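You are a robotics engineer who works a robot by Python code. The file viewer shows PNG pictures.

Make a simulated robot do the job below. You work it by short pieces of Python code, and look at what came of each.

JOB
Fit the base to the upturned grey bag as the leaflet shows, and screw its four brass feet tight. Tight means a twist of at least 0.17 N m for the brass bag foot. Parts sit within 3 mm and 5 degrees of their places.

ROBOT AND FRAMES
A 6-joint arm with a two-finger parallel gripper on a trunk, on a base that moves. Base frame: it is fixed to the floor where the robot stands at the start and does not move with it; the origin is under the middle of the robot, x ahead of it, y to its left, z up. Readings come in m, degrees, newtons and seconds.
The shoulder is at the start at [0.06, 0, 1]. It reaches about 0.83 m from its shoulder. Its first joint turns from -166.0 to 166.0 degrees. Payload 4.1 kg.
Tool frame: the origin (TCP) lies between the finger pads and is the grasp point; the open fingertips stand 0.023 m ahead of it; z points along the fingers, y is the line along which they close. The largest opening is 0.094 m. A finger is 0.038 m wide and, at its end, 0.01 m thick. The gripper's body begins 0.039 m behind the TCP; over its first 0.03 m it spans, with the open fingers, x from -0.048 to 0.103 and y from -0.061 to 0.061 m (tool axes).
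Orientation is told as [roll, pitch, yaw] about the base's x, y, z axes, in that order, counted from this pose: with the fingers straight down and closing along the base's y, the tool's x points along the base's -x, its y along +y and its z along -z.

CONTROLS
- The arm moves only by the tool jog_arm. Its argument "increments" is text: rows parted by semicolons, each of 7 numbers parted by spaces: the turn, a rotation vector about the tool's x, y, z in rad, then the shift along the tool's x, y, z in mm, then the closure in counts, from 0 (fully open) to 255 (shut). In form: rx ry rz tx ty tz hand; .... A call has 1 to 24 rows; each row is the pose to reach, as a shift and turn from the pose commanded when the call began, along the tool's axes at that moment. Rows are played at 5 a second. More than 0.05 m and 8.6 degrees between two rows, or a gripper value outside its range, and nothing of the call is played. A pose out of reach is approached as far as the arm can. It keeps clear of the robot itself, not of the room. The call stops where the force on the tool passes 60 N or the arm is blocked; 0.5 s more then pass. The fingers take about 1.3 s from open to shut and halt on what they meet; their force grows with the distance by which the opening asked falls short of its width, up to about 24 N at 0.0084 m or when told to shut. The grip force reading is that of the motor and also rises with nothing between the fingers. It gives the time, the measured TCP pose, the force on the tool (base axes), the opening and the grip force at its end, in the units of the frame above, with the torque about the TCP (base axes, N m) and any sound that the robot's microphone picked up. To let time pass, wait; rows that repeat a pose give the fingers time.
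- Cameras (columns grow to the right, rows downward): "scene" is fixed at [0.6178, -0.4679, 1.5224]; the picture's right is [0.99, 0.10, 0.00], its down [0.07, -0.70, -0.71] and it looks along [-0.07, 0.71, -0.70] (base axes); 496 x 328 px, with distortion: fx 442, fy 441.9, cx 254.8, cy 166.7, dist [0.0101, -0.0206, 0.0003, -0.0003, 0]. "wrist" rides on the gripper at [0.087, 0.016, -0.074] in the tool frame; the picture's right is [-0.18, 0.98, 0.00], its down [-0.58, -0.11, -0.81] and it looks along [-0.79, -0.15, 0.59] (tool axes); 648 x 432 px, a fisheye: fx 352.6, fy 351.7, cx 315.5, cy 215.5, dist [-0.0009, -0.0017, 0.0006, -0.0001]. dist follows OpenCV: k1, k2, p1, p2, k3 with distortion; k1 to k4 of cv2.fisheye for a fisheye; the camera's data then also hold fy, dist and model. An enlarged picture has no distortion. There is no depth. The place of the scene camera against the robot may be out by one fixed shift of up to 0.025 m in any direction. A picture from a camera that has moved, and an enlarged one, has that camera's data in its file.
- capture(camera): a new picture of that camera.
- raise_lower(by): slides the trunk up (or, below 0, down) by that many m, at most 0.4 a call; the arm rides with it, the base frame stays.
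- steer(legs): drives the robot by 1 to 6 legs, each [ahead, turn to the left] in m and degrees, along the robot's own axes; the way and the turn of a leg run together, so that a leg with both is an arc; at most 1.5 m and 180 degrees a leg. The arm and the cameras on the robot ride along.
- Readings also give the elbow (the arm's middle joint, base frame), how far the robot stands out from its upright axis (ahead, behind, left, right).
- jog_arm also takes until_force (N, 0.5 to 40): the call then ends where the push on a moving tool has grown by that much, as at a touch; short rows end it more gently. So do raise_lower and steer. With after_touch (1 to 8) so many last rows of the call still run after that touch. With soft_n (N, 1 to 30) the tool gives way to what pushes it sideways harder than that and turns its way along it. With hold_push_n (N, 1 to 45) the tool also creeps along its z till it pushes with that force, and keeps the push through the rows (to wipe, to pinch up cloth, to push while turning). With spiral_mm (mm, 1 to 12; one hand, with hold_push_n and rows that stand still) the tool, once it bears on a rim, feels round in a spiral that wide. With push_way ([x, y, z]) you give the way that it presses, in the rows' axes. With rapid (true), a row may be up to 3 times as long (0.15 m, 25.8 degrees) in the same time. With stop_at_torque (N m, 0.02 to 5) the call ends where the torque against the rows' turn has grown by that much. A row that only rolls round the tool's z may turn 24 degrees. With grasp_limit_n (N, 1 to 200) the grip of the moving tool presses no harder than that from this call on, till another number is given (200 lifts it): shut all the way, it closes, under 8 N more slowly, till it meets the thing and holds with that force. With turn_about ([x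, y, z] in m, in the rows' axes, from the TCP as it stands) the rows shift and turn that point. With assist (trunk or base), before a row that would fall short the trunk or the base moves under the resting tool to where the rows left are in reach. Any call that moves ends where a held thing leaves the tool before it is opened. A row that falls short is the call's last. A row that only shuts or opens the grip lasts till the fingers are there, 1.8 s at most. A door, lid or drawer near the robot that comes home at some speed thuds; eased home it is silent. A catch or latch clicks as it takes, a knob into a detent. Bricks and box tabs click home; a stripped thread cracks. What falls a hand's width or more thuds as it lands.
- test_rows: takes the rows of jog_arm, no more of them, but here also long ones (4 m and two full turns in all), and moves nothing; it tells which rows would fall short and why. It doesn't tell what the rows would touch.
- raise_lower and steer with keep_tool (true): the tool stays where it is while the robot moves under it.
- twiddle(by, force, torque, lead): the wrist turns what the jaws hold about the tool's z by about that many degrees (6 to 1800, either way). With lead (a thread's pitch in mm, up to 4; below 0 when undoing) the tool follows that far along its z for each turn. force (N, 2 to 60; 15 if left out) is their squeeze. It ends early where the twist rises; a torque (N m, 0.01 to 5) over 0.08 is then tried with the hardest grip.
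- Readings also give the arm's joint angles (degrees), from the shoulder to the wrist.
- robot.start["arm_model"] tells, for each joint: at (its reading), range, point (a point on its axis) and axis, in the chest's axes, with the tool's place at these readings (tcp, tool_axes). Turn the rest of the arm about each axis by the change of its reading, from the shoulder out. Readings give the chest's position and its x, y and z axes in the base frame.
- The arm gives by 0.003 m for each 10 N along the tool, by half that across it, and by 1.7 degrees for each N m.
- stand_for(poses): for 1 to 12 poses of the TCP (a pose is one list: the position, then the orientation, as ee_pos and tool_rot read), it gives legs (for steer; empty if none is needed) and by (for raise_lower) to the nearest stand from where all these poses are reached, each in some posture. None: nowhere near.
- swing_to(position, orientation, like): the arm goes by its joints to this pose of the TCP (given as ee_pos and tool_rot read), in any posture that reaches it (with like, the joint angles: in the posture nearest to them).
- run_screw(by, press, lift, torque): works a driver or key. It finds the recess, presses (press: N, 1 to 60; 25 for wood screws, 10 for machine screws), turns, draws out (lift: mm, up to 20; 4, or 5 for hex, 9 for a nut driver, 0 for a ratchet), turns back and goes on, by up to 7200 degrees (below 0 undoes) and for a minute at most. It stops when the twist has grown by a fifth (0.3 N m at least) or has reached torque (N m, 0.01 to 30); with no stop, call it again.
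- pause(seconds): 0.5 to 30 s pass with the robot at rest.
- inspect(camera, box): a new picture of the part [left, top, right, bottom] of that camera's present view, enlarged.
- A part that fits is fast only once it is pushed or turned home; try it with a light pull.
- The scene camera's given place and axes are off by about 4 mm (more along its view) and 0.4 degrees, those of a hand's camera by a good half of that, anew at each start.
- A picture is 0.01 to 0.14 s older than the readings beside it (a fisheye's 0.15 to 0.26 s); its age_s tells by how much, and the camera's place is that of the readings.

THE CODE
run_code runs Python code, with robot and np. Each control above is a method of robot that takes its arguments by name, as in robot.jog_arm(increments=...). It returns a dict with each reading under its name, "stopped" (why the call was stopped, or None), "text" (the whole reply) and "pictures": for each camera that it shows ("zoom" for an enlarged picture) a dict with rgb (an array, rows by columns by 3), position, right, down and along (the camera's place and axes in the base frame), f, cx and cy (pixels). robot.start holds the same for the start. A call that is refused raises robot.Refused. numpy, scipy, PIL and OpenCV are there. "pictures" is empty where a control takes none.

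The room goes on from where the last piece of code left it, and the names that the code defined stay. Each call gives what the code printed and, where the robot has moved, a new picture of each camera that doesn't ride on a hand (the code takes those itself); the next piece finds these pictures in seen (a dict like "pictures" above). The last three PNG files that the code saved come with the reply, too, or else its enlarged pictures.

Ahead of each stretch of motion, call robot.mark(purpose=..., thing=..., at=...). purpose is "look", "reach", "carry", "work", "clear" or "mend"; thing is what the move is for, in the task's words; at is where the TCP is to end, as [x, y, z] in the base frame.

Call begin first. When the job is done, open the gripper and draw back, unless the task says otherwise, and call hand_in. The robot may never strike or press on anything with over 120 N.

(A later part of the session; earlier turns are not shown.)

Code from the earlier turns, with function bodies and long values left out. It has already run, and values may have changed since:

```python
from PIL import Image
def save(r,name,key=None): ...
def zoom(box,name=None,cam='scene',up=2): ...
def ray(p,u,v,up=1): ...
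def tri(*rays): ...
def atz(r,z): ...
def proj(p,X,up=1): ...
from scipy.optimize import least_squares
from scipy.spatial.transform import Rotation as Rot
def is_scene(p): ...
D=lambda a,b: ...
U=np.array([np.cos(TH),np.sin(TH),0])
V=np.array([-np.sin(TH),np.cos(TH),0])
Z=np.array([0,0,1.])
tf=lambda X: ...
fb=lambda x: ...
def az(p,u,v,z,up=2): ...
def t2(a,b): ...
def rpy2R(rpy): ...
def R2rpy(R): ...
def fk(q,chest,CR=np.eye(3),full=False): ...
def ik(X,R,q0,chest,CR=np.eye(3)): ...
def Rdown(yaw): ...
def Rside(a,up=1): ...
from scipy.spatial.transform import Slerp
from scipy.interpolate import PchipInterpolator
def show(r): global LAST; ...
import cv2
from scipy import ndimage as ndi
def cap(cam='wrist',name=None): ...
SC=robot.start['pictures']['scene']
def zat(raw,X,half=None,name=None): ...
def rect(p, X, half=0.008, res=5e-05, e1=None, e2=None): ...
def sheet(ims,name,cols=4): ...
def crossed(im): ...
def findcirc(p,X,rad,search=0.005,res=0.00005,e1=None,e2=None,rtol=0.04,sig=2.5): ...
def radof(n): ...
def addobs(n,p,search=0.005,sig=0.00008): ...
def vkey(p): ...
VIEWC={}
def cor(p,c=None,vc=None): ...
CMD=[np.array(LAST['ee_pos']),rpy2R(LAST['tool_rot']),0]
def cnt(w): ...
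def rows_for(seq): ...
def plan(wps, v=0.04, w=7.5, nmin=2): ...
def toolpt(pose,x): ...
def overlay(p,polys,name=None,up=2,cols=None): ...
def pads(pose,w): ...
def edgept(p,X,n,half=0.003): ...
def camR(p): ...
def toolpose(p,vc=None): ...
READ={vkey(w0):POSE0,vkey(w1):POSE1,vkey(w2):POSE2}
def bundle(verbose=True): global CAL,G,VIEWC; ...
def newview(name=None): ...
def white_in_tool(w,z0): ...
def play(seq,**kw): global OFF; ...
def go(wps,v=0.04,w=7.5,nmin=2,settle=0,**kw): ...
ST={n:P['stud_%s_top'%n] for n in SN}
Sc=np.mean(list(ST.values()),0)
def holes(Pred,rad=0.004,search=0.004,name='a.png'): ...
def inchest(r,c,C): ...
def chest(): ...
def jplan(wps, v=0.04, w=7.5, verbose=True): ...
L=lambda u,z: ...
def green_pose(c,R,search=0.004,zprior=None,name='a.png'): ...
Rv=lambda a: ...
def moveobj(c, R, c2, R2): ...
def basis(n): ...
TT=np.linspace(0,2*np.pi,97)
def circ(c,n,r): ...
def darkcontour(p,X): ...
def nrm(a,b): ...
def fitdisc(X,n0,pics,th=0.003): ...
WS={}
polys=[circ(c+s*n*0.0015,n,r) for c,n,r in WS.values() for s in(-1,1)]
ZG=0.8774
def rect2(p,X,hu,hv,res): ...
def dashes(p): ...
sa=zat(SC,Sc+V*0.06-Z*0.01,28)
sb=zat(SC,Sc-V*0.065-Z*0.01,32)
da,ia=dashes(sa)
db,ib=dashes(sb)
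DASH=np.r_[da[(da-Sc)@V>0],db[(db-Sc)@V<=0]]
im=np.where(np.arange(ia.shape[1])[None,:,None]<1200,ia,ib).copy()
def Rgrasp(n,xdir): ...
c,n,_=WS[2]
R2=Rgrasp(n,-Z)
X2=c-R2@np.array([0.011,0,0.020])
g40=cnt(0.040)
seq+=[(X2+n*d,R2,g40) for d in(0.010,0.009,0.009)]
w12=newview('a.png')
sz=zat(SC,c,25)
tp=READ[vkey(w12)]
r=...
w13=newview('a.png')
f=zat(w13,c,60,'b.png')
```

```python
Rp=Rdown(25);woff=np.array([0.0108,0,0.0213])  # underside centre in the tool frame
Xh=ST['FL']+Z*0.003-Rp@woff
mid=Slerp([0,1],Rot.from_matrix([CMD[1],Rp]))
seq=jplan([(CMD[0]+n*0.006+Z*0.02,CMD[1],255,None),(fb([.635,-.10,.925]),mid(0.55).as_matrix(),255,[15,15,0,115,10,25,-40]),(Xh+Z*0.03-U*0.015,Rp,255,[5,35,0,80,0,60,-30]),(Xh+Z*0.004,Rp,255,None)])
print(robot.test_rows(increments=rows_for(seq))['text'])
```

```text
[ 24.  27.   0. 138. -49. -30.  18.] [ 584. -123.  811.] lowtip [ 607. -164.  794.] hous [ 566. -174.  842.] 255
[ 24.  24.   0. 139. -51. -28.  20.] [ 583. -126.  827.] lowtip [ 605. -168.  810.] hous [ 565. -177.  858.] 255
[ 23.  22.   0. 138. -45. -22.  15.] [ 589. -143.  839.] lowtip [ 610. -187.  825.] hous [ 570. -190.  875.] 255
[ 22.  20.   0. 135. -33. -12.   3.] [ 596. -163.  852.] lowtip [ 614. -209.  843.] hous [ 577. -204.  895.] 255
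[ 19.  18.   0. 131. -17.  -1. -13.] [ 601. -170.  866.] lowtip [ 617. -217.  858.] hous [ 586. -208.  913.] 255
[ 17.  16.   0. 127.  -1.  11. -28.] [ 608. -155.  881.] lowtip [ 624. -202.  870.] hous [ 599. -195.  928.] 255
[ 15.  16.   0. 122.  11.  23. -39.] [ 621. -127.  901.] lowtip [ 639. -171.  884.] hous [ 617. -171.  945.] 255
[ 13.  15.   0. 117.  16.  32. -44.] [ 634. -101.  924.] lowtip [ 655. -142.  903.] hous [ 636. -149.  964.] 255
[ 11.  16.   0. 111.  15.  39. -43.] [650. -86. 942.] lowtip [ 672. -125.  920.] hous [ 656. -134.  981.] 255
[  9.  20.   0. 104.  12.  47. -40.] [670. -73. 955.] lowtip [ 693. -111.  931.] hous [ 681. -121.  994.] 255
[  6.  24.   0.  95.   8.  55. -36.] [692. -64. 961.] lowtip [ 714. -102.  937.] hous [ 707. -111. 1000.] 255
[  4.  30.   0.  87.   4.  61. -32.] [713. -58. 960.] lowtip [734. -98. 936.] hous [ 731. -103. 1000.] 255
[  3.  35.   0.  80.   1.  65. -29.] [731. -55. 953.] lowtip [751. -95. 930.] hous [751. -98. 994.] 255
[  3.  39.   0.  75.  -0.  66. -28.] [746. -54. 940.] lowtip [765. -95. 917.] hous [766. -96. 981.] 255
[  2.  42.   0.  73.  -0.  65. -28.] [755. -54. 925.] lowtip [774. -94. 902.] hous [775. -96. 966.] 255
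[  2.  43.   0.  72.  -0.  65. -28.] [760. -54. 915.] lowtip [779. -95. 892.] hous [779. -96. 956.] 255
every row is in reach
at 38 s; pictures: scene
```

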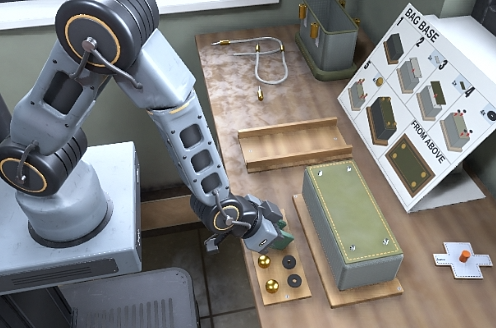

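```python
def hplan(wps,v=0.04,verbose=True):
    # TCP on a smooth curve, wrist joints blended between the waypoints that give an orientation
    c,C=chest();W=[(CMD[0],CMD[1],CMD[2],LAST['joint angles'])]+list(wps);s=[0]
    for a,b in zip(W,W[1:]): s.append(s[-1]+np.linalg.norm(a[0]-b[0])/v)
    sq=[];Q=[]
    for t,(X,R,g,qg) in zip(s,W):
        if R is not None: sq.append(t);Q.append(ik(X,R,Q[-1] if qg is None else qg,c,C)[0])
    fq=PchipInterpolator(sq,Q);fx=PchipInterpolator(s,[tf(a[0]) for a in W]);n=int(s[-1])+1
    while True:
        sp=np.minimum(1,np.minimum(np.arange(1,n+1),np.arange(n,0,-1))/2.2);ss=np.minimum(np.cumsum(sp)/sp.sum()*s[-1],s[-1]);seq=[];qs=[]
        for t in ss:
            q=fq(t).copy();X=fb(fx(t))
            def f(x): q[[0,1,3]]=x;return (fk(q,c,C)[0]-X)*1e3
            f(least_squares(f,q[[0,1,3]].copy()).x);qs.append(q)
            seq.append((X,Rot.from_matrix(fk(q,c,C)[1]).as_matrix(),W[min(len(W)-1,int(np.searchsorted(s,t-1e-9)))][2]))
        pr=[tuple(CMD)]+seq
        if all(np.linalg.norm(a[0]-b[0])<0.049 and np.degrees(Rot.from_matrix(a[1].T@b[1]).magnitude())<8.4 for a,b in zip(pr,seq)): break
        n+=1
    if verbose:
        for q,(X,R,g) in zip(qs,seq):
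            cs=tf(toolpt((X,R),[[19,25,23],[-19,25,23],[-19,-25,23],[19,-25,23]]))*1e3;print(q.round(0),(tf(X)*1e3).round(),'front tip',cs[cs[:,0].argmax()].round(),'box',(tf(toolpt((X,R),[-48,0,-45]))*1e3).round(),'cam',(tf(toolpt((X,R),[95,16,-74]))*1e3).round())
    return seq
seq=hplan([(CMD[0]+n*0.003+Z*0.015,CMD[1],255,None),(fb([.615,-.11,.905]),None,255,None),(fb([.69,-.078,.948]),None,255,None),(Xh+Z*0.018-U*0.006,Rp,255,[5,35,0,80,0,60,-30]),(Xh+Z*0.002,Rp,255,None)],v=0.032)
seq+=[(Xh,Rp,255)]*3
t=robot.test_rows(increments=rows_for(seq))['text'];print(t)
```

```text
[ 24.  27.   0. 138. -49. -30.  18.] [ 585. -125.  813.] front tip [ 618. -144.  808.] box [ 592. -124.  878.] cam [ 464. -130.  807.]
[ 22.  22.   0. 139. -49. -25.  18.] [ 587. -124.  838.] front tip [ 620. -143.  834.] box [ 593. -119.  903.] cam [ 465. -130.  832.]
[ 18.  16.   0. 138. -45. -16.  14.] [ 594. -120.  865.] front tip [ 628. -139.  863.] box [ 602. -108.  930.] cam [ 473. -128.  863.]
[ 13.  12.   0. 136. -40.  -5.   9.] [ 606. -114.  891.] front tip [ 639. -134.  889.] box [617. -95. 952.] cam [ 485. -123.  896.]
[  9.  11.   0. 130. -33.   9.   3.] [ 619. -108.  910.] front tip [ 652. -128.  906.] box [636. -83. 968.] cam [ 499. -116.  928.]
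[  6.  13.   0. 122. -25.  23.  -5.] [ 638. -100.  927.] front tip [ 670. -120.  920.] box [663. -73. 982.] cam [ 521. -105.  960.]
[  4.  18.   0. 111. -17.  36. -12.] [662. -90. 941.] front tip [ 693. -110.  930.] box [694. -63. 992.] cam [551. -95. 989.]
[  3.  24.   0.  99. -10.  49. -19.] [687. -79. 948.] front tip [717. -99. 932.] box [725. -55. 996.] cam [ 582.  -89. 1009.]
[  3.  31.   0.  88.  -4.  58. -24.] [713. -68. 946.] front tip [741. -85. 925.] box [755. -47. 992.] cam [ 615.  -85. 1016.]
[  3.  38.   0.  78.  -1.  64. -27.] [740. -57. 938.] front tip [768. -72. 915.] box [783. -37. 983.] cam [ 646.  -81. 1011.]
[  2.  42.   0.  73.  -0.  66. -28.] [756. -54. 926.] front tip [783. -68. 903.] box [799. -33. 971.] cam [ 663.  -79. 1000.]
[  2.  43.   0.  72.  -0.  64. -28.] [760. -54. 913.] front tip [787. -68. 890.] box [803. -33. 958.] cam [667. -79. 987.]
every row is in reach
at 38 s; pictures: scene
```

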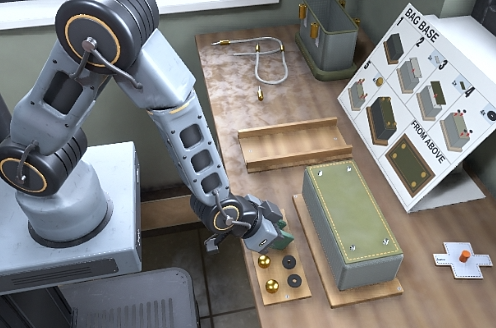

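```python
robot.mark(purpose='carry',thing='washer',at=list(Xh-Z*0.010))
r=play(seq[:-1])
def locate(w):
    # wrist camera pose from the panel's stitches
    k=vkey(w);zs=[zoom(b,None,'wrist') for b in([100,0,330,200],[310,0,540,200])];M=[]
    for p in zs:
        for d in dashes(p)[0]:
            i=np.linalg.norm(DASH-d,axis=1).argmin()
            if np.linalg.norm(DASH[i]-d)<0.0034: M.append((p,DASH[i],proj(cor(p),d)))
    def res(e):
        r=[]
        for p in zs:
            q=cor(p,None,{k:e})
            for pp,X,uv in M:
                if pp is p: r+=list((proj(q,X)-uv)*((X-p['position'])@p['along'])/p['f']/0.00012)
        tp=toolpose(w,{k:e});return np.r_[r,e[:3]/0.0015,e[3:]/0.003,(tp[0]-READ[k][0])/0.001]
    s=least_squares(res,VIEWC.get(k,np.zeros(6)),x_scale=0.001,loss='soft_l1',f_scale=1.5);VIEWC[k]=s.x;tp=toolpose(w)
    print('stitches',len(M),'rms',s.fun[:2*len(M)].std().round(2),'tool',(tf(tp[0])*1e3).round(2),'-read',(tf(tp[0]-READ[k][0])*1e3).round(2),'z axis',tf(tp[1][:,2]).round(4));return tp
def washer_check(stud,xoff,zoff=0.0183):
    w=newview('a.png');tp=locate(w);X=tp[0]+tp[1]@np.array([xoff,0,zoff])
    fw=zat(w,X,55);fs=zat(SC,X,14);a=findcirc(fw,X,0.0036,0.003);b=findcirc(fs,X,0.0036,0.003)
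    Xw,e=tri(ray(cor(fw),*a['uv']),ray(cor(fs),*b['uv']))
    print('hole top - stud top',(tf(Xw-ST[stud])*1e3).round(2),'miss',round(e[0]*1e3,2),'in tool',((Xw-tp[0])@tp[1]*1e3).round(2))
    pl=[circ(Xw,Z,0.0132),circ(Xw,Z,0.0036),circ(ST[stud],Z,0.002)]
    sheet([overlay(fw,pl,up=1),overlay(fs,pl)[:,172:820],np.vstack([a['vis'],b['vis']])],'b.png');return Xw,tp
Xw,tp=washer_check('FL',0.0108)
```

```text
t 41.2 stop None | uvz [759.4 -53.6 910.5] rot [-0.2, 0.0, 42.4] F [-0.   0.5  0.6] M [ 0.04 -0.01 -0.01] w 0.0264 gf 11.3 q [2.5, 43.4, 0.0, 72.3, 0.0, 64.1, -28.2]
   read-cmd [-0.18  0.09 -0.93] [-0.18 -0.08  0.01] ["joints allow a turn about the tool's z of: [200.0, -140.0]"]
stitches 19 rms 1.37 tool [758.72 -53.14 913.01] -read [-0.64  0.51  2.51] z axis [ 0.0045  0.0012 -1.    ]
hole top - stud top [0.18 0.86 5.26] miss 0.46 in tool [ 9.88 -0.15 20.57]
at 41 s; pictures: scene, a.png, b.png
```

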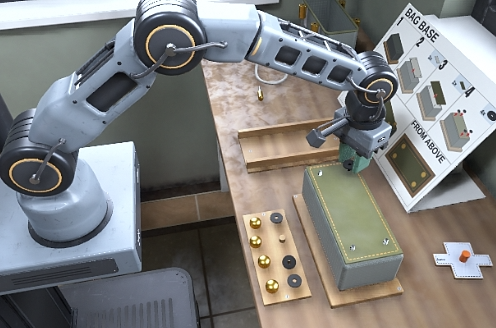

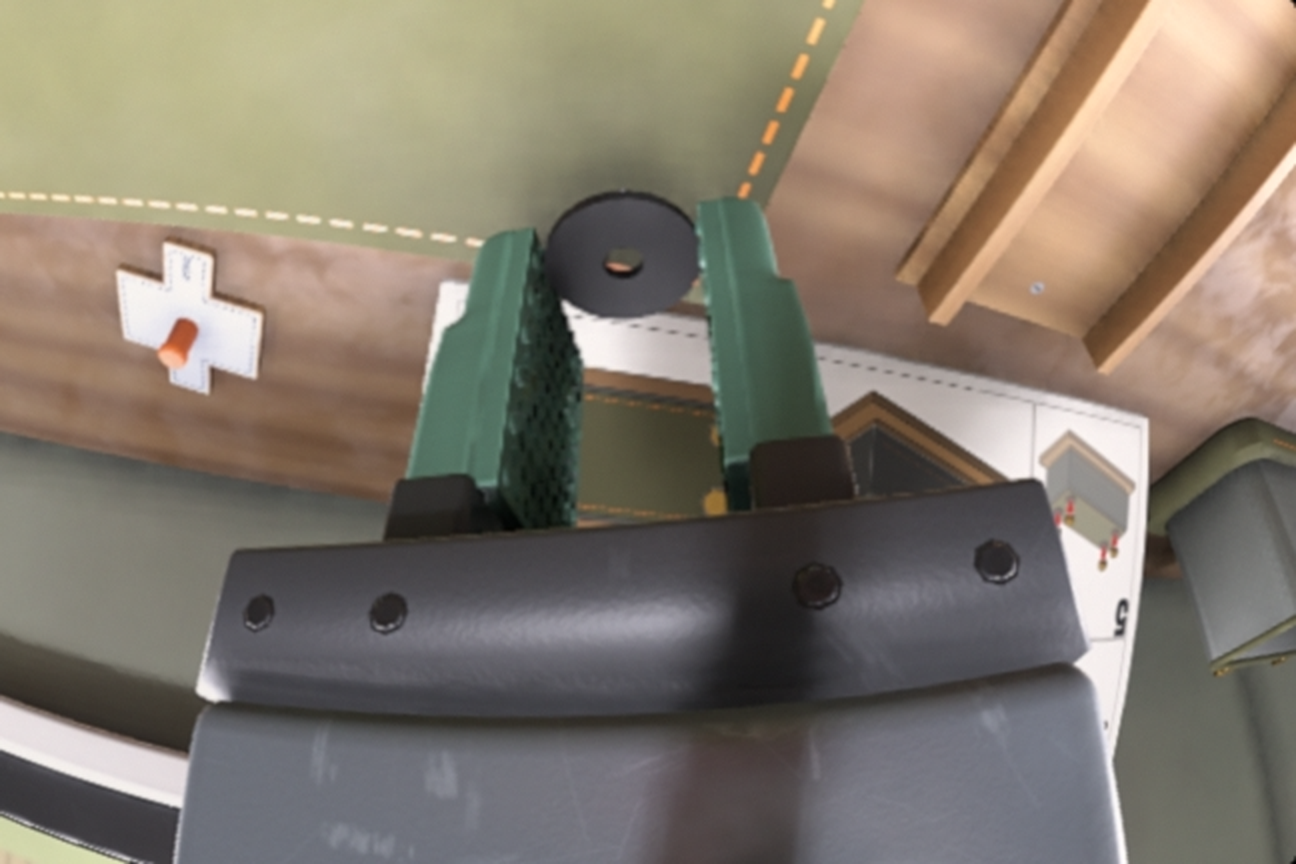

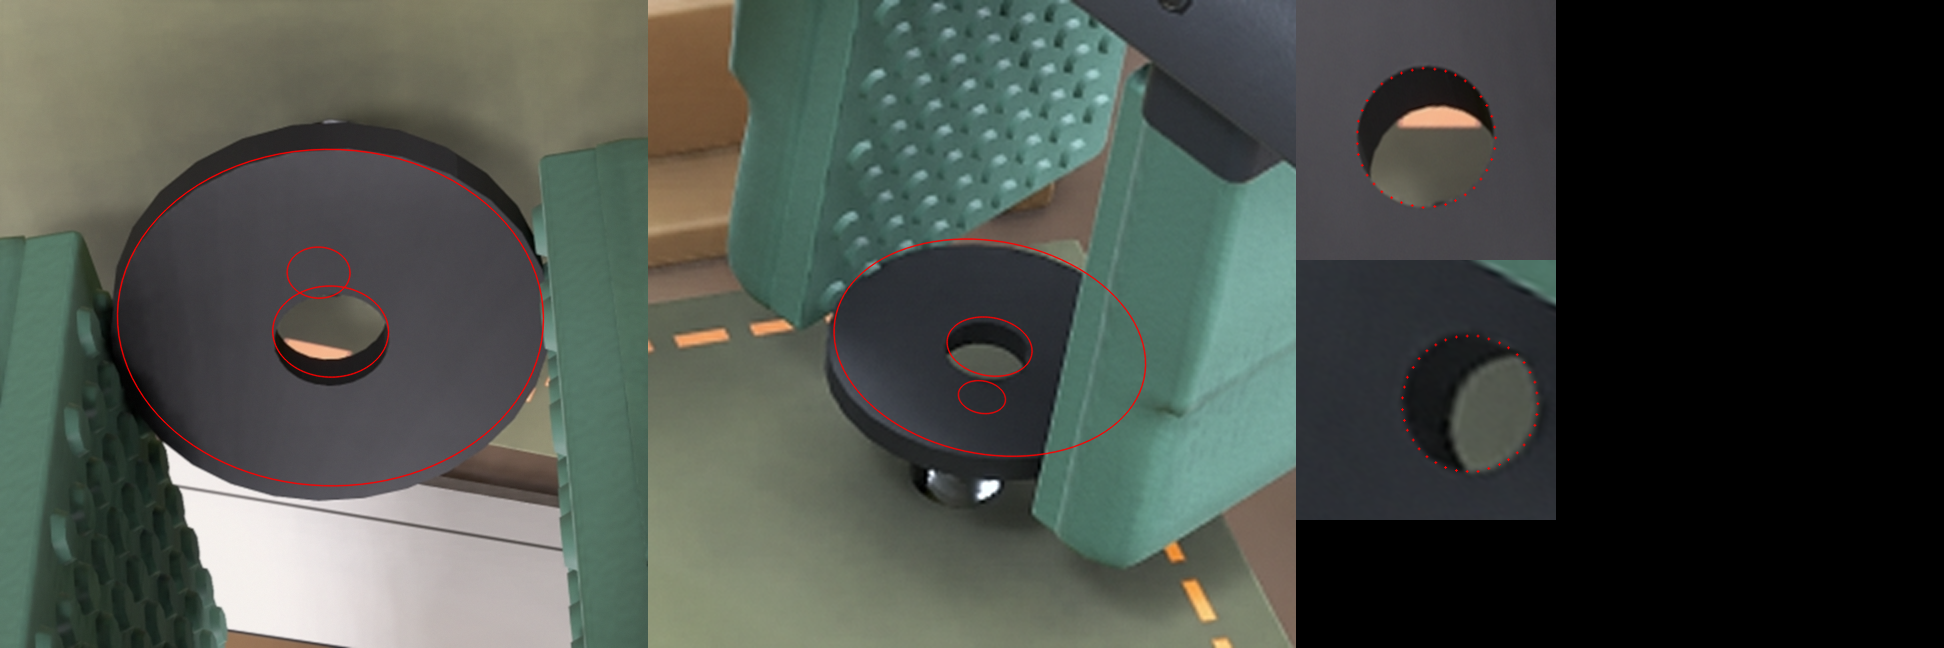

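```python
r=robot.pause(seconds=0.5);show(r)
def edge_ring(p,c,n,r,angs,half=0.0012):
    a,b=basis(n);out=[];ims=[ndi.gaussian_filter(np.log(p['rgb'][...,k].astype(float)+20),1) for k in range(3)];q=cor(p);t=np.linspace(-half,half,97)
    for an in angs:
        d=np.cos(an)*a+np.sin(an)*b;uv=proj(q,c+(r+t[:,None])*d)
        pr=np.stack([ndi.map_coordinates(im,[uv[:,1],uv[:,0]],order=1,mode='nearest') for im in ims],1)
        g=np.linalg.norm(ndi.gaussian_filter1d(pr,2,axis=0,order=1),axis=1);out.append(uv[g.argmax()])
    return np.array(out)
RW=0.01325
def washer_in_tool(w,xoff,zoff):
    tp=toolpose(w);X=tp[0]+tp[1]@np.array([xoff,0,zoff]);fw=zat(w,X,55);ex,ey,ez=tp[1].T
    a=findcirc(fw,X,0.0036,0.004,e1=ey,e2=-ex);o,d=ray(cor(fw),*a['uv']);q=cor(fw)
    angs=TT[:-1];aa,bb=basis(-ez);cx=(np.cos(angs)[:,None]*aa+np.sin(angs)[:,None]*bb)@ex
    far=edge_ring(fw,a['X'],-ez,RW,angs[cx<-0.55],0.002);near=edge_ring(fw,a['X']+ez*0.003,-ez,RW,angs[cx>0.55],0.002)
    def model(x):
        c=o+d*((tp[0]-o)@ez+x[0]*1e-3)/(d@ez);n=-ez*np.cos(x[1])+ex*np.sin(x[1]);return c,n
    def res(x):
        c,n=model(x);r=[]
        for pts,cc in((far,c),(near,c-n*0.003)):
            for uv in pts:
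                oo,dd=ray(q,*uv);Y=oo+dd*((cc-oo)@n)/(dd@n);r.append((np.linalg.norm(Y-cc)-RW)/0.0001)
        r.append(((c-tp[0])@ey)/0.00005);return r
    s=least_squares(res,[zoff*1e3,0],loss='cauchy');c,n=model(s.x)
    print('washer in tool',((c-tp[0])@tp[1]*1e3).round(2),'tilt',np.degrees(s.x[1]).round(1),'med res',np.median(np.abs(s.fun)).round(2));return c,n,fw
def washer_check(stud,xoff,zoff=0.0185):
    w=newview('a.png');tp=locate(w);c,n,fw=washer_in_tool(w,xoff,zoff)
    fs=zat(SC,c,14);b=findcirc(fs,c,0.0036,0.003)
    print('hole top - stud top: wrist',(tf(c-ST[stud])*1e3).round(2),'scene',(tf(b['X']-ST[stud])*1e3).round(2))
    pl=[circ(c,n,RW),circ(c,n,0.0036),circ(ST[stud],Z,0.002)]
    sheet([overlay(fw,pl,up=1),overlay(fs,pl)[:,172:820],b['vis']],'b.png');return c,b['X'],tp
cw,cs,tp=washer_check('FL',0.0112)
```

```text
t 41.7 stop None | uvz [759.3 -53.7 910.7] rot [-0.2, 0.0, 42.4] F [ 0.2 -0.2 -0.7] M [0.   0.01 0.01] w 0.0264 gf 11.4 q [2.5, 43.4, 0.0, 72.4, 0.0, 64.1, -28.1]
stitches 18 rms 1.99 tool [758.86 -53.37 911.55] -read [-0.47  0.38  0.85] z axis [ 0.0045  0.0007 -1.    ]
washer in tool [ 9.46 -0.15 20.3 ] tilt 2.4 med res 1.36
hole top - stud top: wrist [0.7  0.81 4.08] scene [0.25 1.51 4.08]
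at 42 s; pictures: scene, a.png, b.png
```

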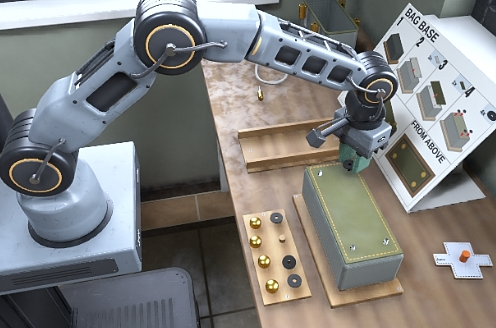

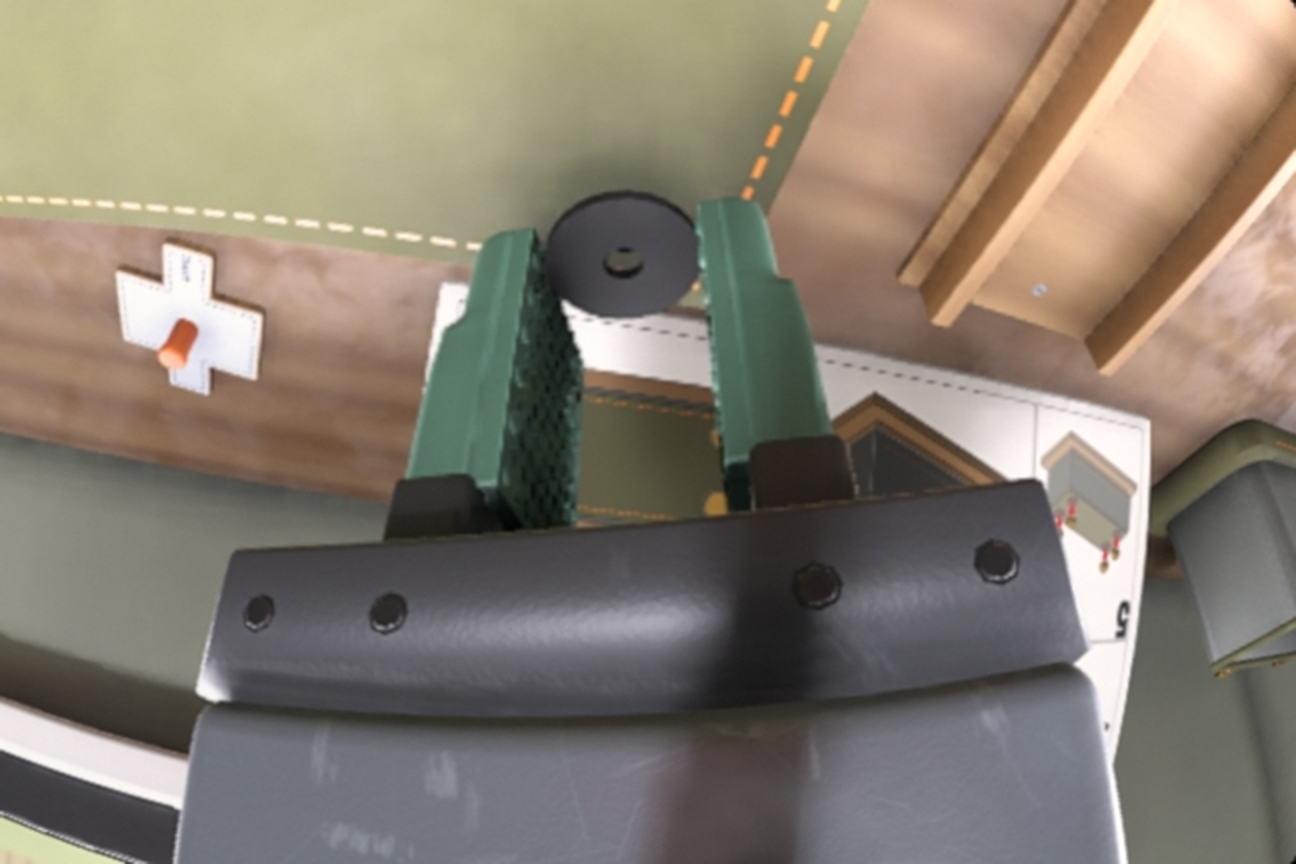

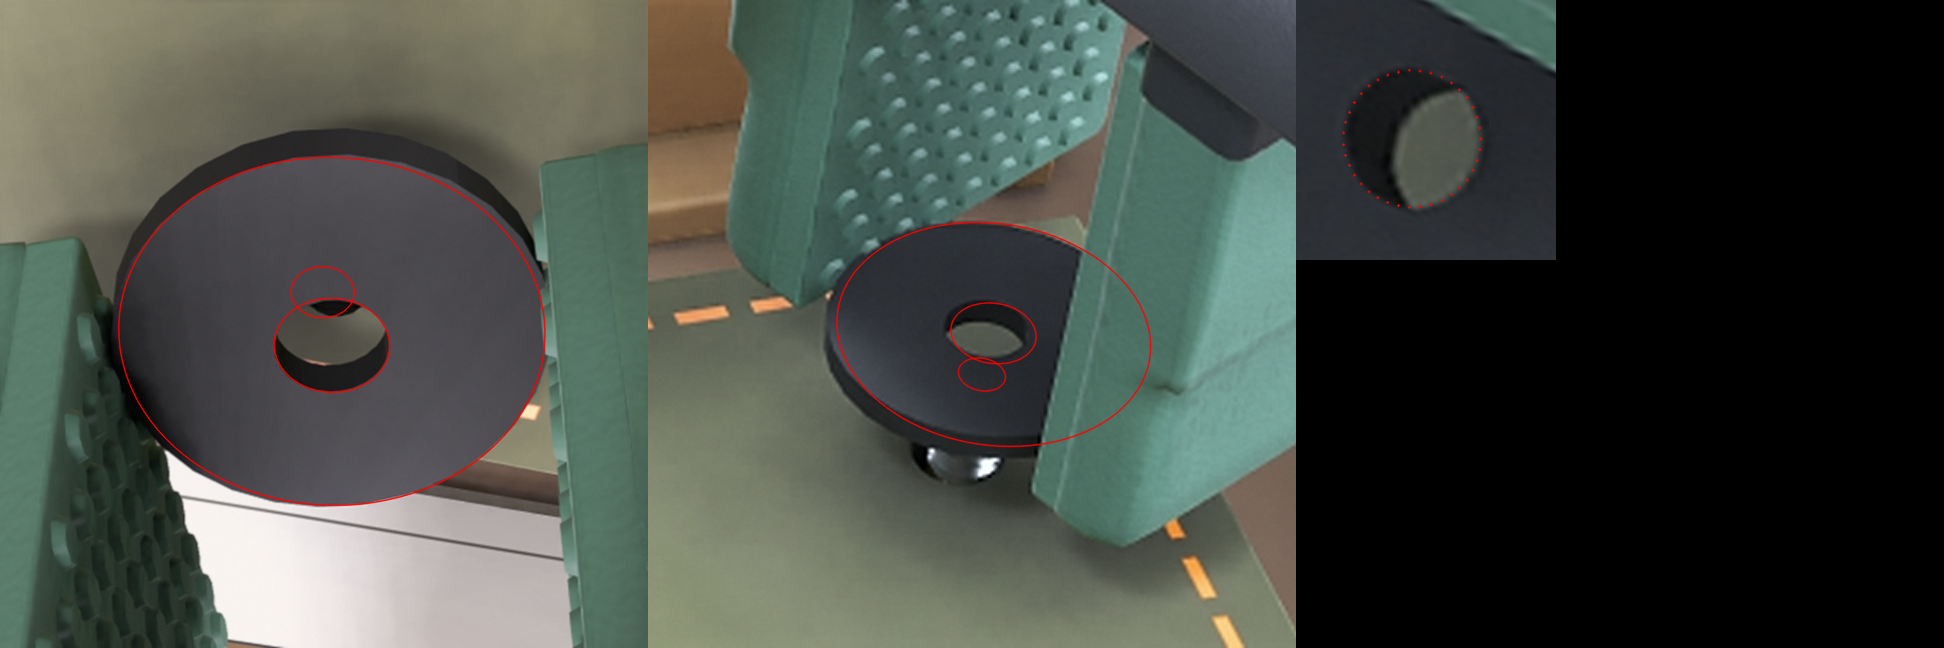

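```python
def washer_joint(w,c,n,r0=0.0135,rs=0.0005,show_=True):
    tp=toolpose(w);ex,ey,ez=tp[1].T;fw=zat(w,c,55);fs=zat(SC,c,14)
    x=np.r_[(c-tp[0])@tp[1],np.arcsin(n@ex),r0,0.003,0.0036]
    def mod(x): return tp[0]+tp[1]@x[:3],-ez*np.cos(x[3])+ex*np.sin(x[3])
    for it in range(3):
        c,n=mod(x);aa,bb=basis(n);dirs=np.cos(TT[:-1])[:,None]*aa+np.sin(TT[:-1])[:,None]*bb;E=[]
        for p in(fw,fs):
            q=cor(p);t=q['position']-c;t-=n*(t@n);t/=np.linalg.norm(t);k=dirs@t
            Y=(c+dirs*x[4]-tp[0])@tp[1];Cc=(q['position']-tp[0])@tp[1];yy=Y[:,1]+(Cc[1]-Y[:,1])*np.maximum(0,(0.019-Y[:,0])/(Cc[0]-Y[:,0]));ok=abs(yy)<0.0125
            for sel,kind in(((k<-0.15)&ok,0),((k>0.3)&ok,1),(k<2,2)):
                for uv in edge_ring(p,c-n*x[5]*(kind==1),n,x[6] if kind==2 else x[4],TT[:-1][sel],0.0012 if it==0 else 0.0007): E.append((kind,*ray(q,*uv),p is fs))
        K=np.array([e[0] for e in E]);O=np.array([e[1] for e in E]);Dd=np.array([e[2] for e in E]);S=np.array([e[3] for e in E])
        def res(y):
            c,n=mod(y);cc=c-np.outer(K==1,n)*y[5]+np.outer(S,y[7:10]);Y=O+Dd*(((cc-O)@n)/(Dd@n))[:,None]
            return np.r_[(np.linalg.norm(Y-cc,axis=1)-np.where(K==2,y[6],y[4]))/0.00015,(y[4]-r0)/rs,(y[5]-0.003)/0.0001,y[7:10]/0.0002,y[1]/0.0001]
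        s=least_squares(res,np.r_[x[:7],0,0,0],x_scale=[.001]*3+[.05]+[.001]*6,loss='soft_l1');x=s.x
    c,n=mod(x)
    print('in tool',(x[:3]*1e3).round(2),'tilt',np.degrees(x[3]).round(1),'r,t,hole',(x[4:7]*1e3).round(2),'| top - stud, wrist/scene below; scene shift',(tf(x[7:])*1e3).round(2),'med',np.median(abs(s.fun)).round(2))
    pl=lambda c:[circ(c,n,x[4]),circ(c-n*x[5],n,x[4]),circ(c,n,x[6])]+pads(tp,27.9)
    sheet([overlay(fw,pl(c),up=1),overlay(fs,pl(c+x[7:]))[:,172:820]],'b.png');return c,c+x[7:],n
w=newview();cw,cs,n=washer_joint(w,cw,Z);print(tf(cw-ST['FL'])*1e3,tf(cs-ST['FL'])*1e3)
```

```text
in tool [11.02  0.1  18.36] tilt 0.2 r,t,hole [13.44  2.51  3.46] | top - stud, wrist/scene below; scene shift [ 0.15 -0.27 -0.21] med 0.54
[-0.8254  0.3699  6.0136] [-0.6794  0.097   5.8068]
at 42 s; pictures: b.png
```

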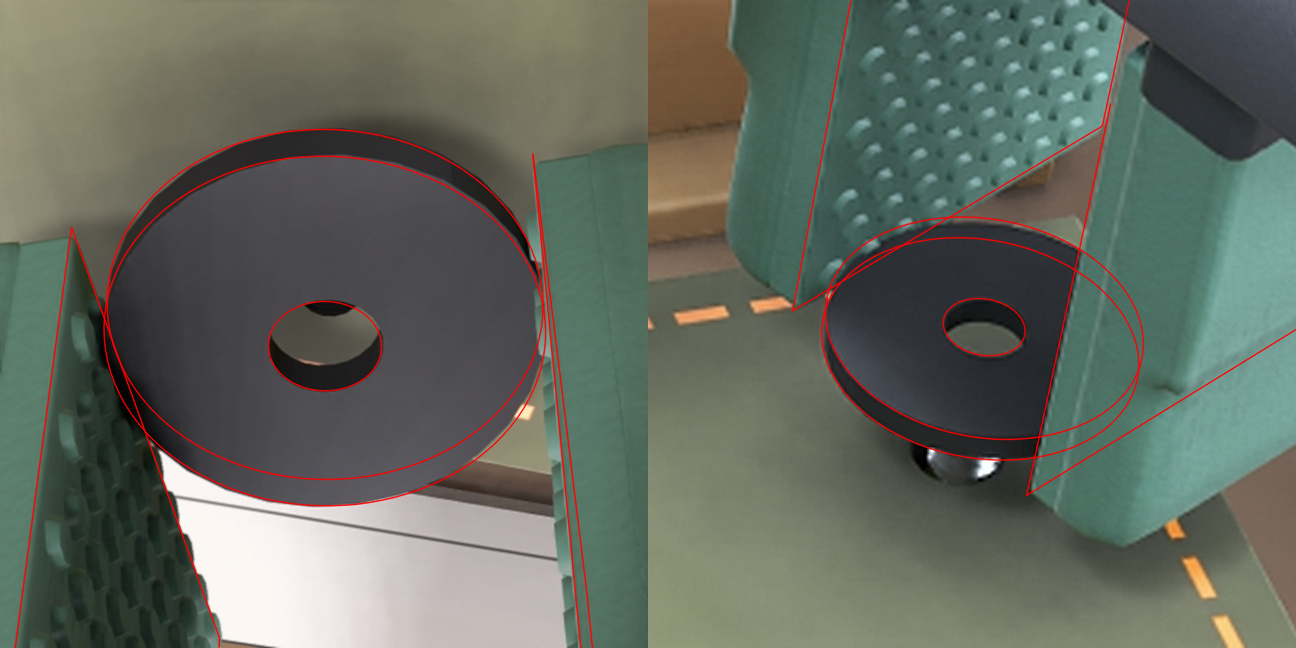

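```python
RW=0.01345
def lower_washer(stud,c,tipz):
    d=ST[stud]-c;d[2]=0;c0=CMD[0].copy();dz=tipz-ZG-0.0008
    r=go([(c0+d-Z*0.0015,None,None),(c0+d-Z*dz,None,None)],v=0.0025,until_force=2.5)
    w=newview();X=ST[stud]-Z*0.005;sheet([zat(w,X,55)['rgb'],overlay(zat(SC,X,14),[])[:,172:820]],'b.png');return r
r=lower_washer('FL',(cw+cs)/2,toolpose(w)[0][2]-0.023)
```

```text
t 43.1 stop stopped in row 4: the force on the tool changed by as much as was asked; the commanded pose now lies on the row's line, as far along as the tool got | uvz [760.  -54.8 907.7] rot [-0.2, 0.0, 42.4] F [ 0.1  0.4 -0.1] M [ 0.01 -0.    0.02] w 0.0264 gf 11.6 q [2.6, 43.8, 0.0, 72.2, 0.0, 63.8, -28.2]
["joints allow a turn about the tool's z of: [200.0, -140.0]", "stopped in row 4: the force on the tool changed by as much as was asked; the commanded pose now lies on the row's line, as far along as the tool got"]
   cmd now [760.2921 -53.9734 908.6305]
at 43 s; pictures: scene, b.png
```

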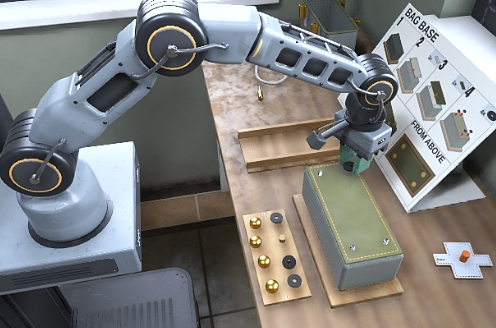

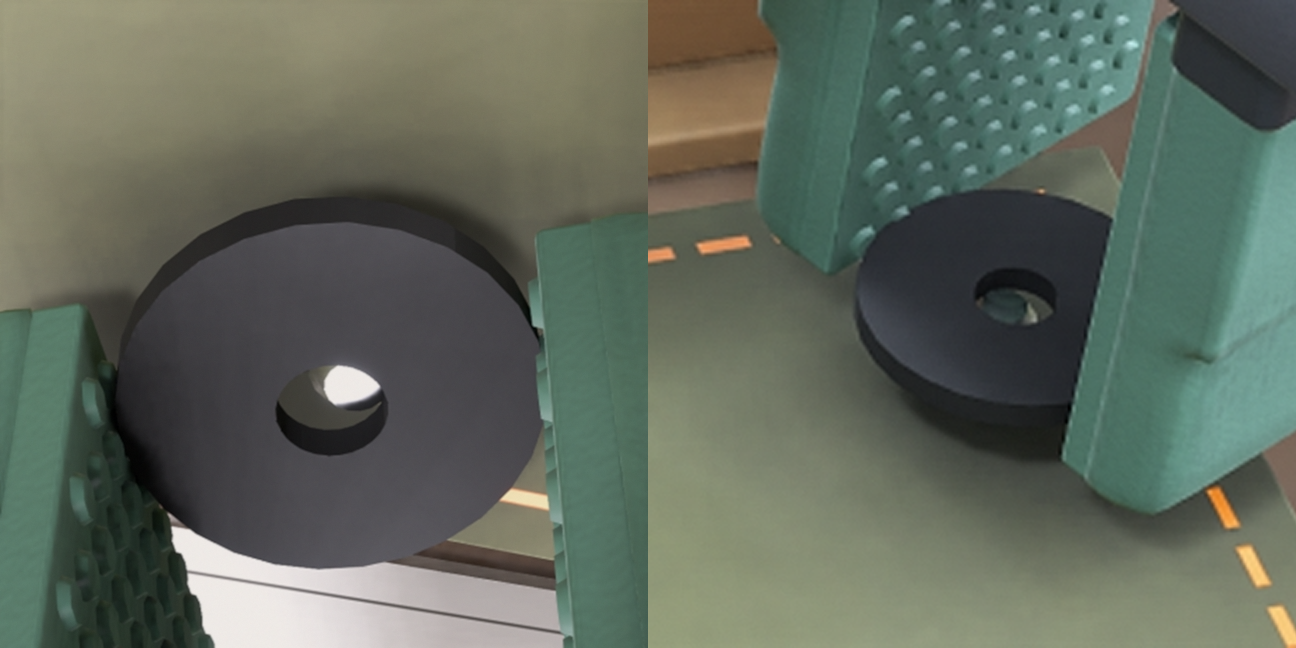

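```python
w=newview();tp=locate(w);cw,cs,n=washer_joint(w,tp[0]+tp[1]@np.array([0.011,0,0.0184]),Z);print(tf(cw-ST['FL'])*1e3,tf(cs-ST['FL'])*1e3)
f=zat(w,ST['FL'],25);f2=zat(SC,ST['FL'],8)
sheet([overlay(f,[circ(ST['FL'],Z,0.002)],up=1),overlay(f2,[circ(ST['FL'],Z,0.002)])[:,172:820]],'a.png')
```

```text
stitches 16 rms 0.16 tool [759.81 -54.43 907.86] -read [-0.23  0.37  0.16] z axis [ 0.0033  0.0001 -1.    ]
in tool [11.36  0.16 17.9 ] tilt 0.4 r,t,hole [13.33  2.77  3.43] | top - stud, wrist/scene below; scene shift [ 0.13 -0.21 -0.13] med 0.88
[-0.2342 -0.8004  2.7935] [-0.1053 -1.0151  2.6592]
at 43 s; pictures: b.png, a.png
```

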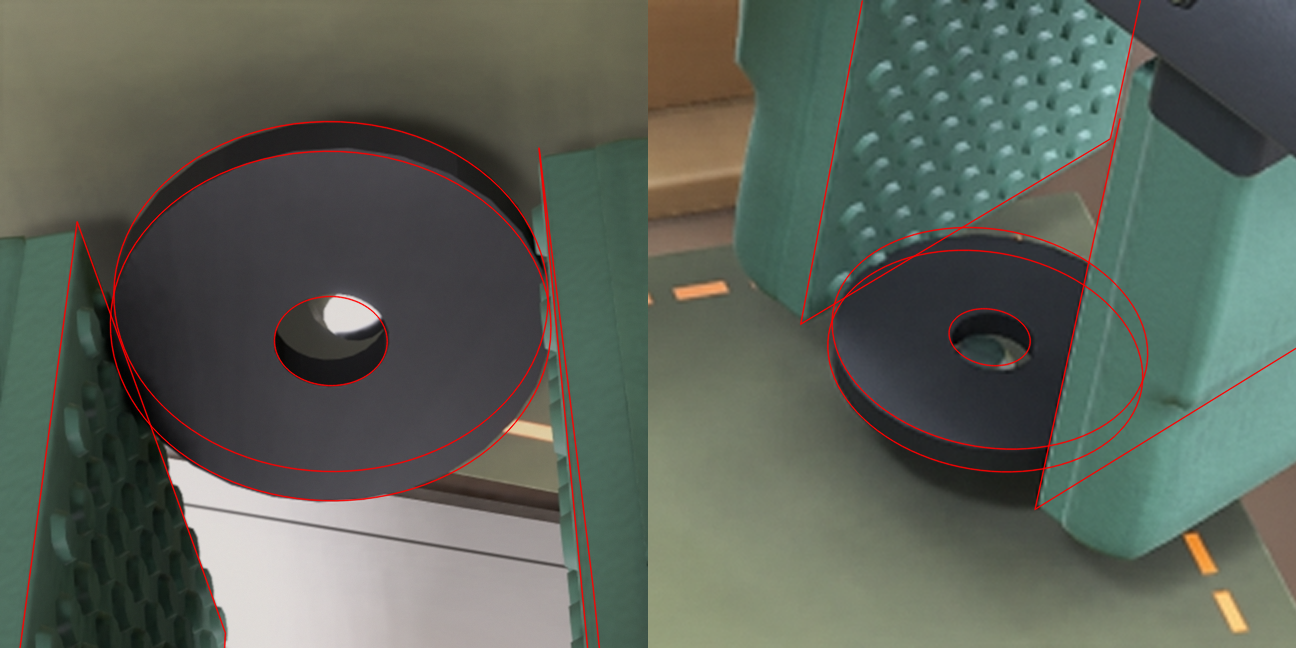

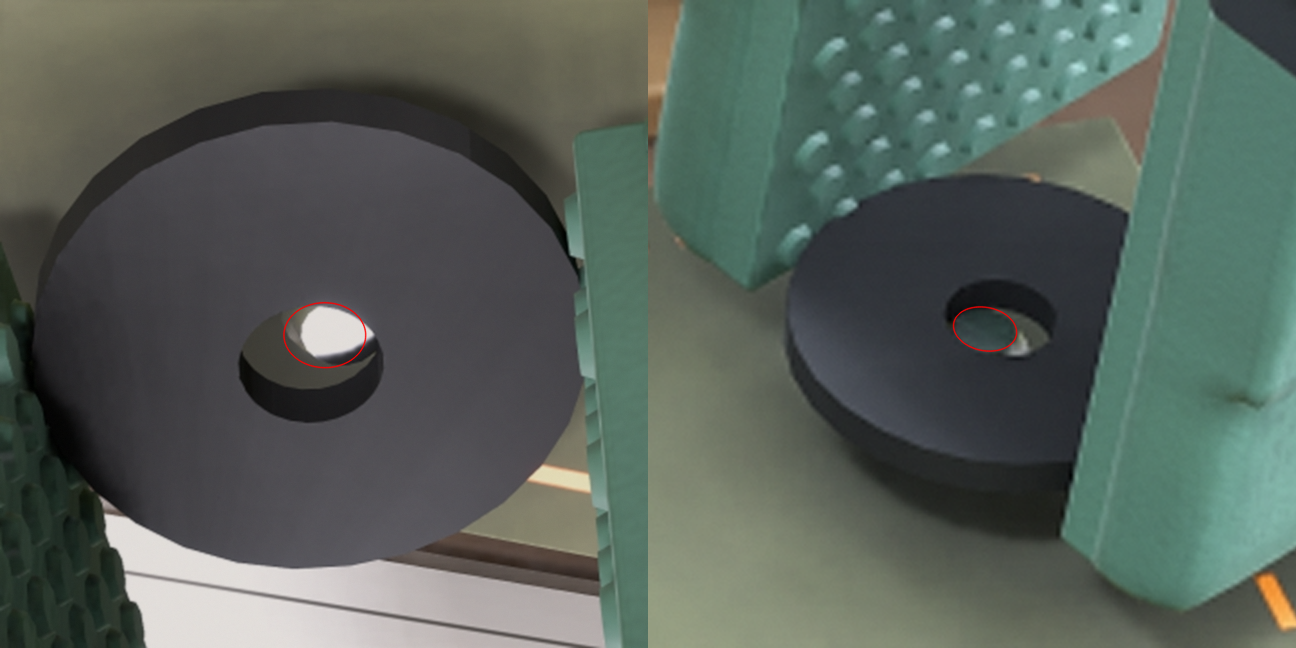

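```python
for half,du in[(25,0),(55,0),(55,30),(100,0),(100,-70),(40,0),(40,0)]:
    u,v=proj(cor(w),cw);f=zoom([int(u-half+du),int(v-half),int(u+half+du),int(v+half)],None,'wrist');a=findcirc(f,cw,0.0035,0.003);print(half,du,(tf(a['X']-cw)*1e3).round(2),f['f'],f['cx'],f['cy'],f['position'],vkey(f)==vkey(w))
sa=zat(SC,Sc+V*0.06-Z*0.01,28);sb=zat(SC,Sc-V*0.065-Z*0.01,32)
for s_ in(sa,sb):
    d=dashes(s_)[0];print(np.median([tf(x-DASH[np.linalg.norm(DASH-x,axis=1).argmin()])*1e3 for x in d],0))
zs=[zoom(b,None,'wrist') for b in([100,0,330,200],[310,0,540,200])]
sheet([overlay(p,[circ(d,Z,0.0004) for d in DASH if (d-p['position'])@p['along']>0.05],up=1) for p in zs],'a.png')
```

```text
25 0 [-0.1   0.05  0.  ] 2417.3 355.7 913.0 [0.6651 0.1289 0.9801] True
55 0 [-0.1   0.05  0.  ] 1913.5 350.4 803.4 [0.6651 0.1289 0.9801] True
55 30 [-0.15  0.05  0.  ] 1893.5 174.9 801.8 [0.6651 0.1289 0.9801] True
100 0 [-0.15  0.    0.  ] 1003.7 339.3 598.3 [0.6651 0.1289 0.9801] True
100 -70 [-0.15  0.    0.  ] 943.0 570.6 599.4 [0.6651 0.1289 0.9801] True
40 0 [-0.1   0.05  0.  ] 2417.3 356.2 919.5 [0.6651 0.1289 0.9801] True
40 0 [-0.1   0.05  0.  ] 2417.3 356.2 919.5 [0.6651 0.1289 0.9801] True
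[ 0.0025  0.0027 -0.    ]
[-0.001  -0.0008 -0.    ]
at 43 s; pictures: a.png
```

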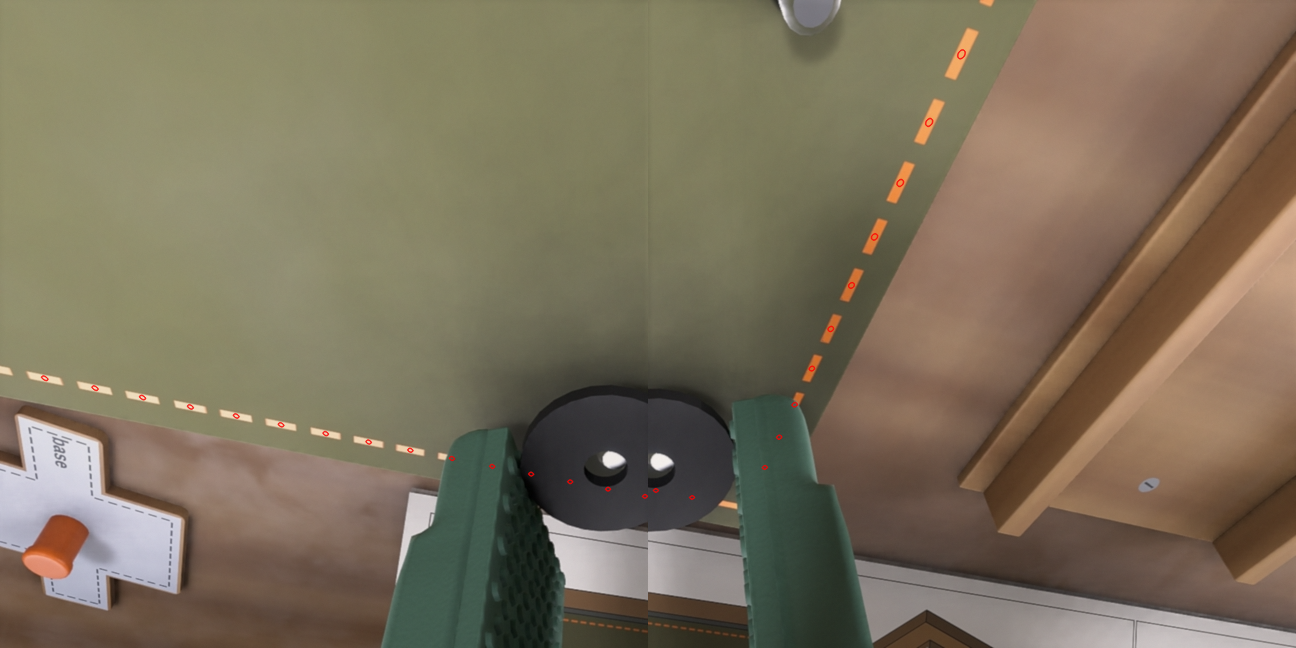

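```python
SP=cor(SC)['position']
def setZG(z):
    global ZG,DASH
    DASH=SP+(DASH-SP)*(z-SP[2])/(ZG-SP[2]);ZG=z
setZG(0.8782);tp=locate(w)
f=zat(w,ST['FL'],25);f2=zs[1]
a=overlay(f2,[circ(ST['NL'],Z,0.002)],up=6)[:648,650:1298]
sheet([overlay(f,[circ(ST['FL'],Z,0.002)],up=1),a],'a.png')
cw,cs,n=washer_joint(w,tp[0]+tp[1]@np.array([0.011,0,0.0184]),Z);print(tf(cw-ST['FL'])*1e3,tf(cs-ST['FL'])*1e3)
```

```text
stitches 16 rms 0.17 tool [759.53 -55.12 908.5 ] -read [-0.52 -0.31  0.8 ] z axis [ 0.0033 -0.0003 -1.    ]
in tool [11.55  0.2  17.68] tilt 0.7 r,t,hole [13.25  2.8   3.42] | top - stud, wrist/scene below; scene shift [ 0.12 -0.22 -0.14] med 0.96
[-0.7149 -1.5374  3.651 ] [-0.5948 -1.7542  3.5135]
at 43 s; pictures: a.png, b.png
```

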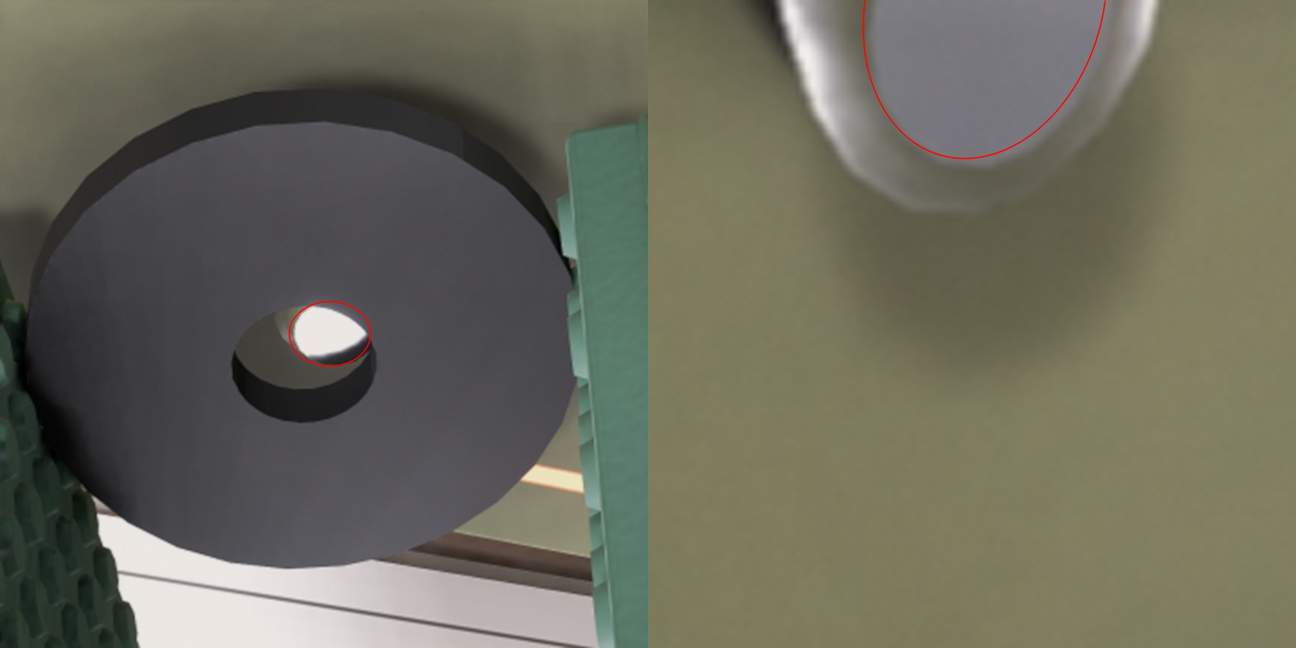

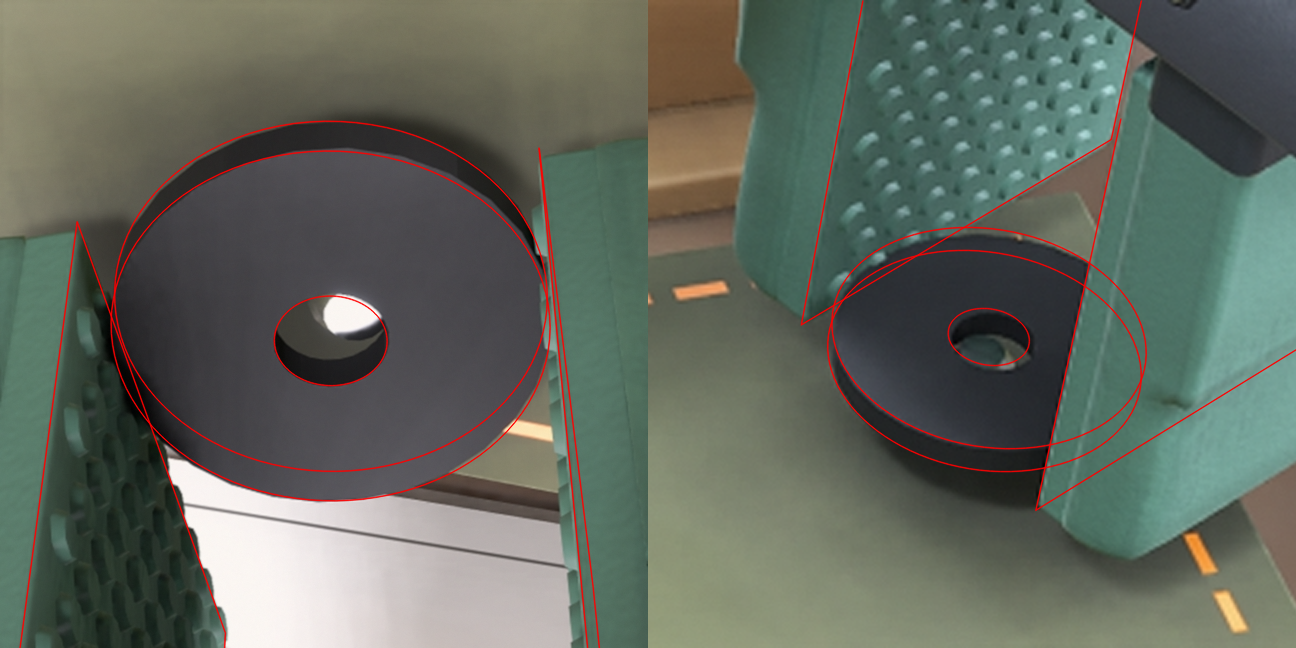

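```python
def hole_vs_stud(stud,name='b.png',zt=0.0184):
    w=newview();tp=locate(w);X=tp[0]+tp[1]@np.array([WX,0,zt]);fw=zat(w,X,30);fs=zat(SC,X,8)
    a=findcirc(fw,X,0.0035,0.003);b=findcirc(fs,X,0.0035,0.003)
    print('hole-stud wrist',(tf(a['X']-ST[stud])*1e3).round(2),'scene',(tf(b['X']-ST[stud])*1e3).round(2))
    pl=[circ(ST[stud],Z,0.002)];sheet([overlay(fw,pl+[circ(a['X'],Z,0.0035)],up=1),overlay(fs,pl+[circ(b['X'],Z,0.0035)])[:,172:820]],name);return (a['X']+b['X'])/2,tp
WX=0.011
c0=CMD[0].copy();X1=c0+fb([0.0002,0.0011,0.0003])
r=play([(X1,CMD[1],255)]*3)
c,tp=hole_vs_stud('FL')
```

```text
t 43.8 stop None | uvz [760.  -52.7 909. ] rot [-0.2, 0.0, 42.4] F [-0.4  0.2 -0.8] M [-0.02 -0.    0.02] w 0.0264 gf 11.7 q [2.4, 43.8, 0.0, 72.1, 0.0, 63.9, -28.1]
   read-cmd [-0.52  0.19  0.07] [-0.18 -0.08  0.01] ['mean force: [-0.17, 0.05, 0.05]', "joints allow a turn about the tool's z of: [200.0, -140.0]"]
stitches 16 rms 0.17 tool [759.61 -53.95 908.5 ] -read [-0.36 -1.27 -0.5 ] z axis [ 0.0042 -0.0003 -1.    ]
hole-stud wrist [-0.12 -0.16  2.92] scene [0.53 0.24 2.92]
at 44 s; pictures: scene, b.png
```

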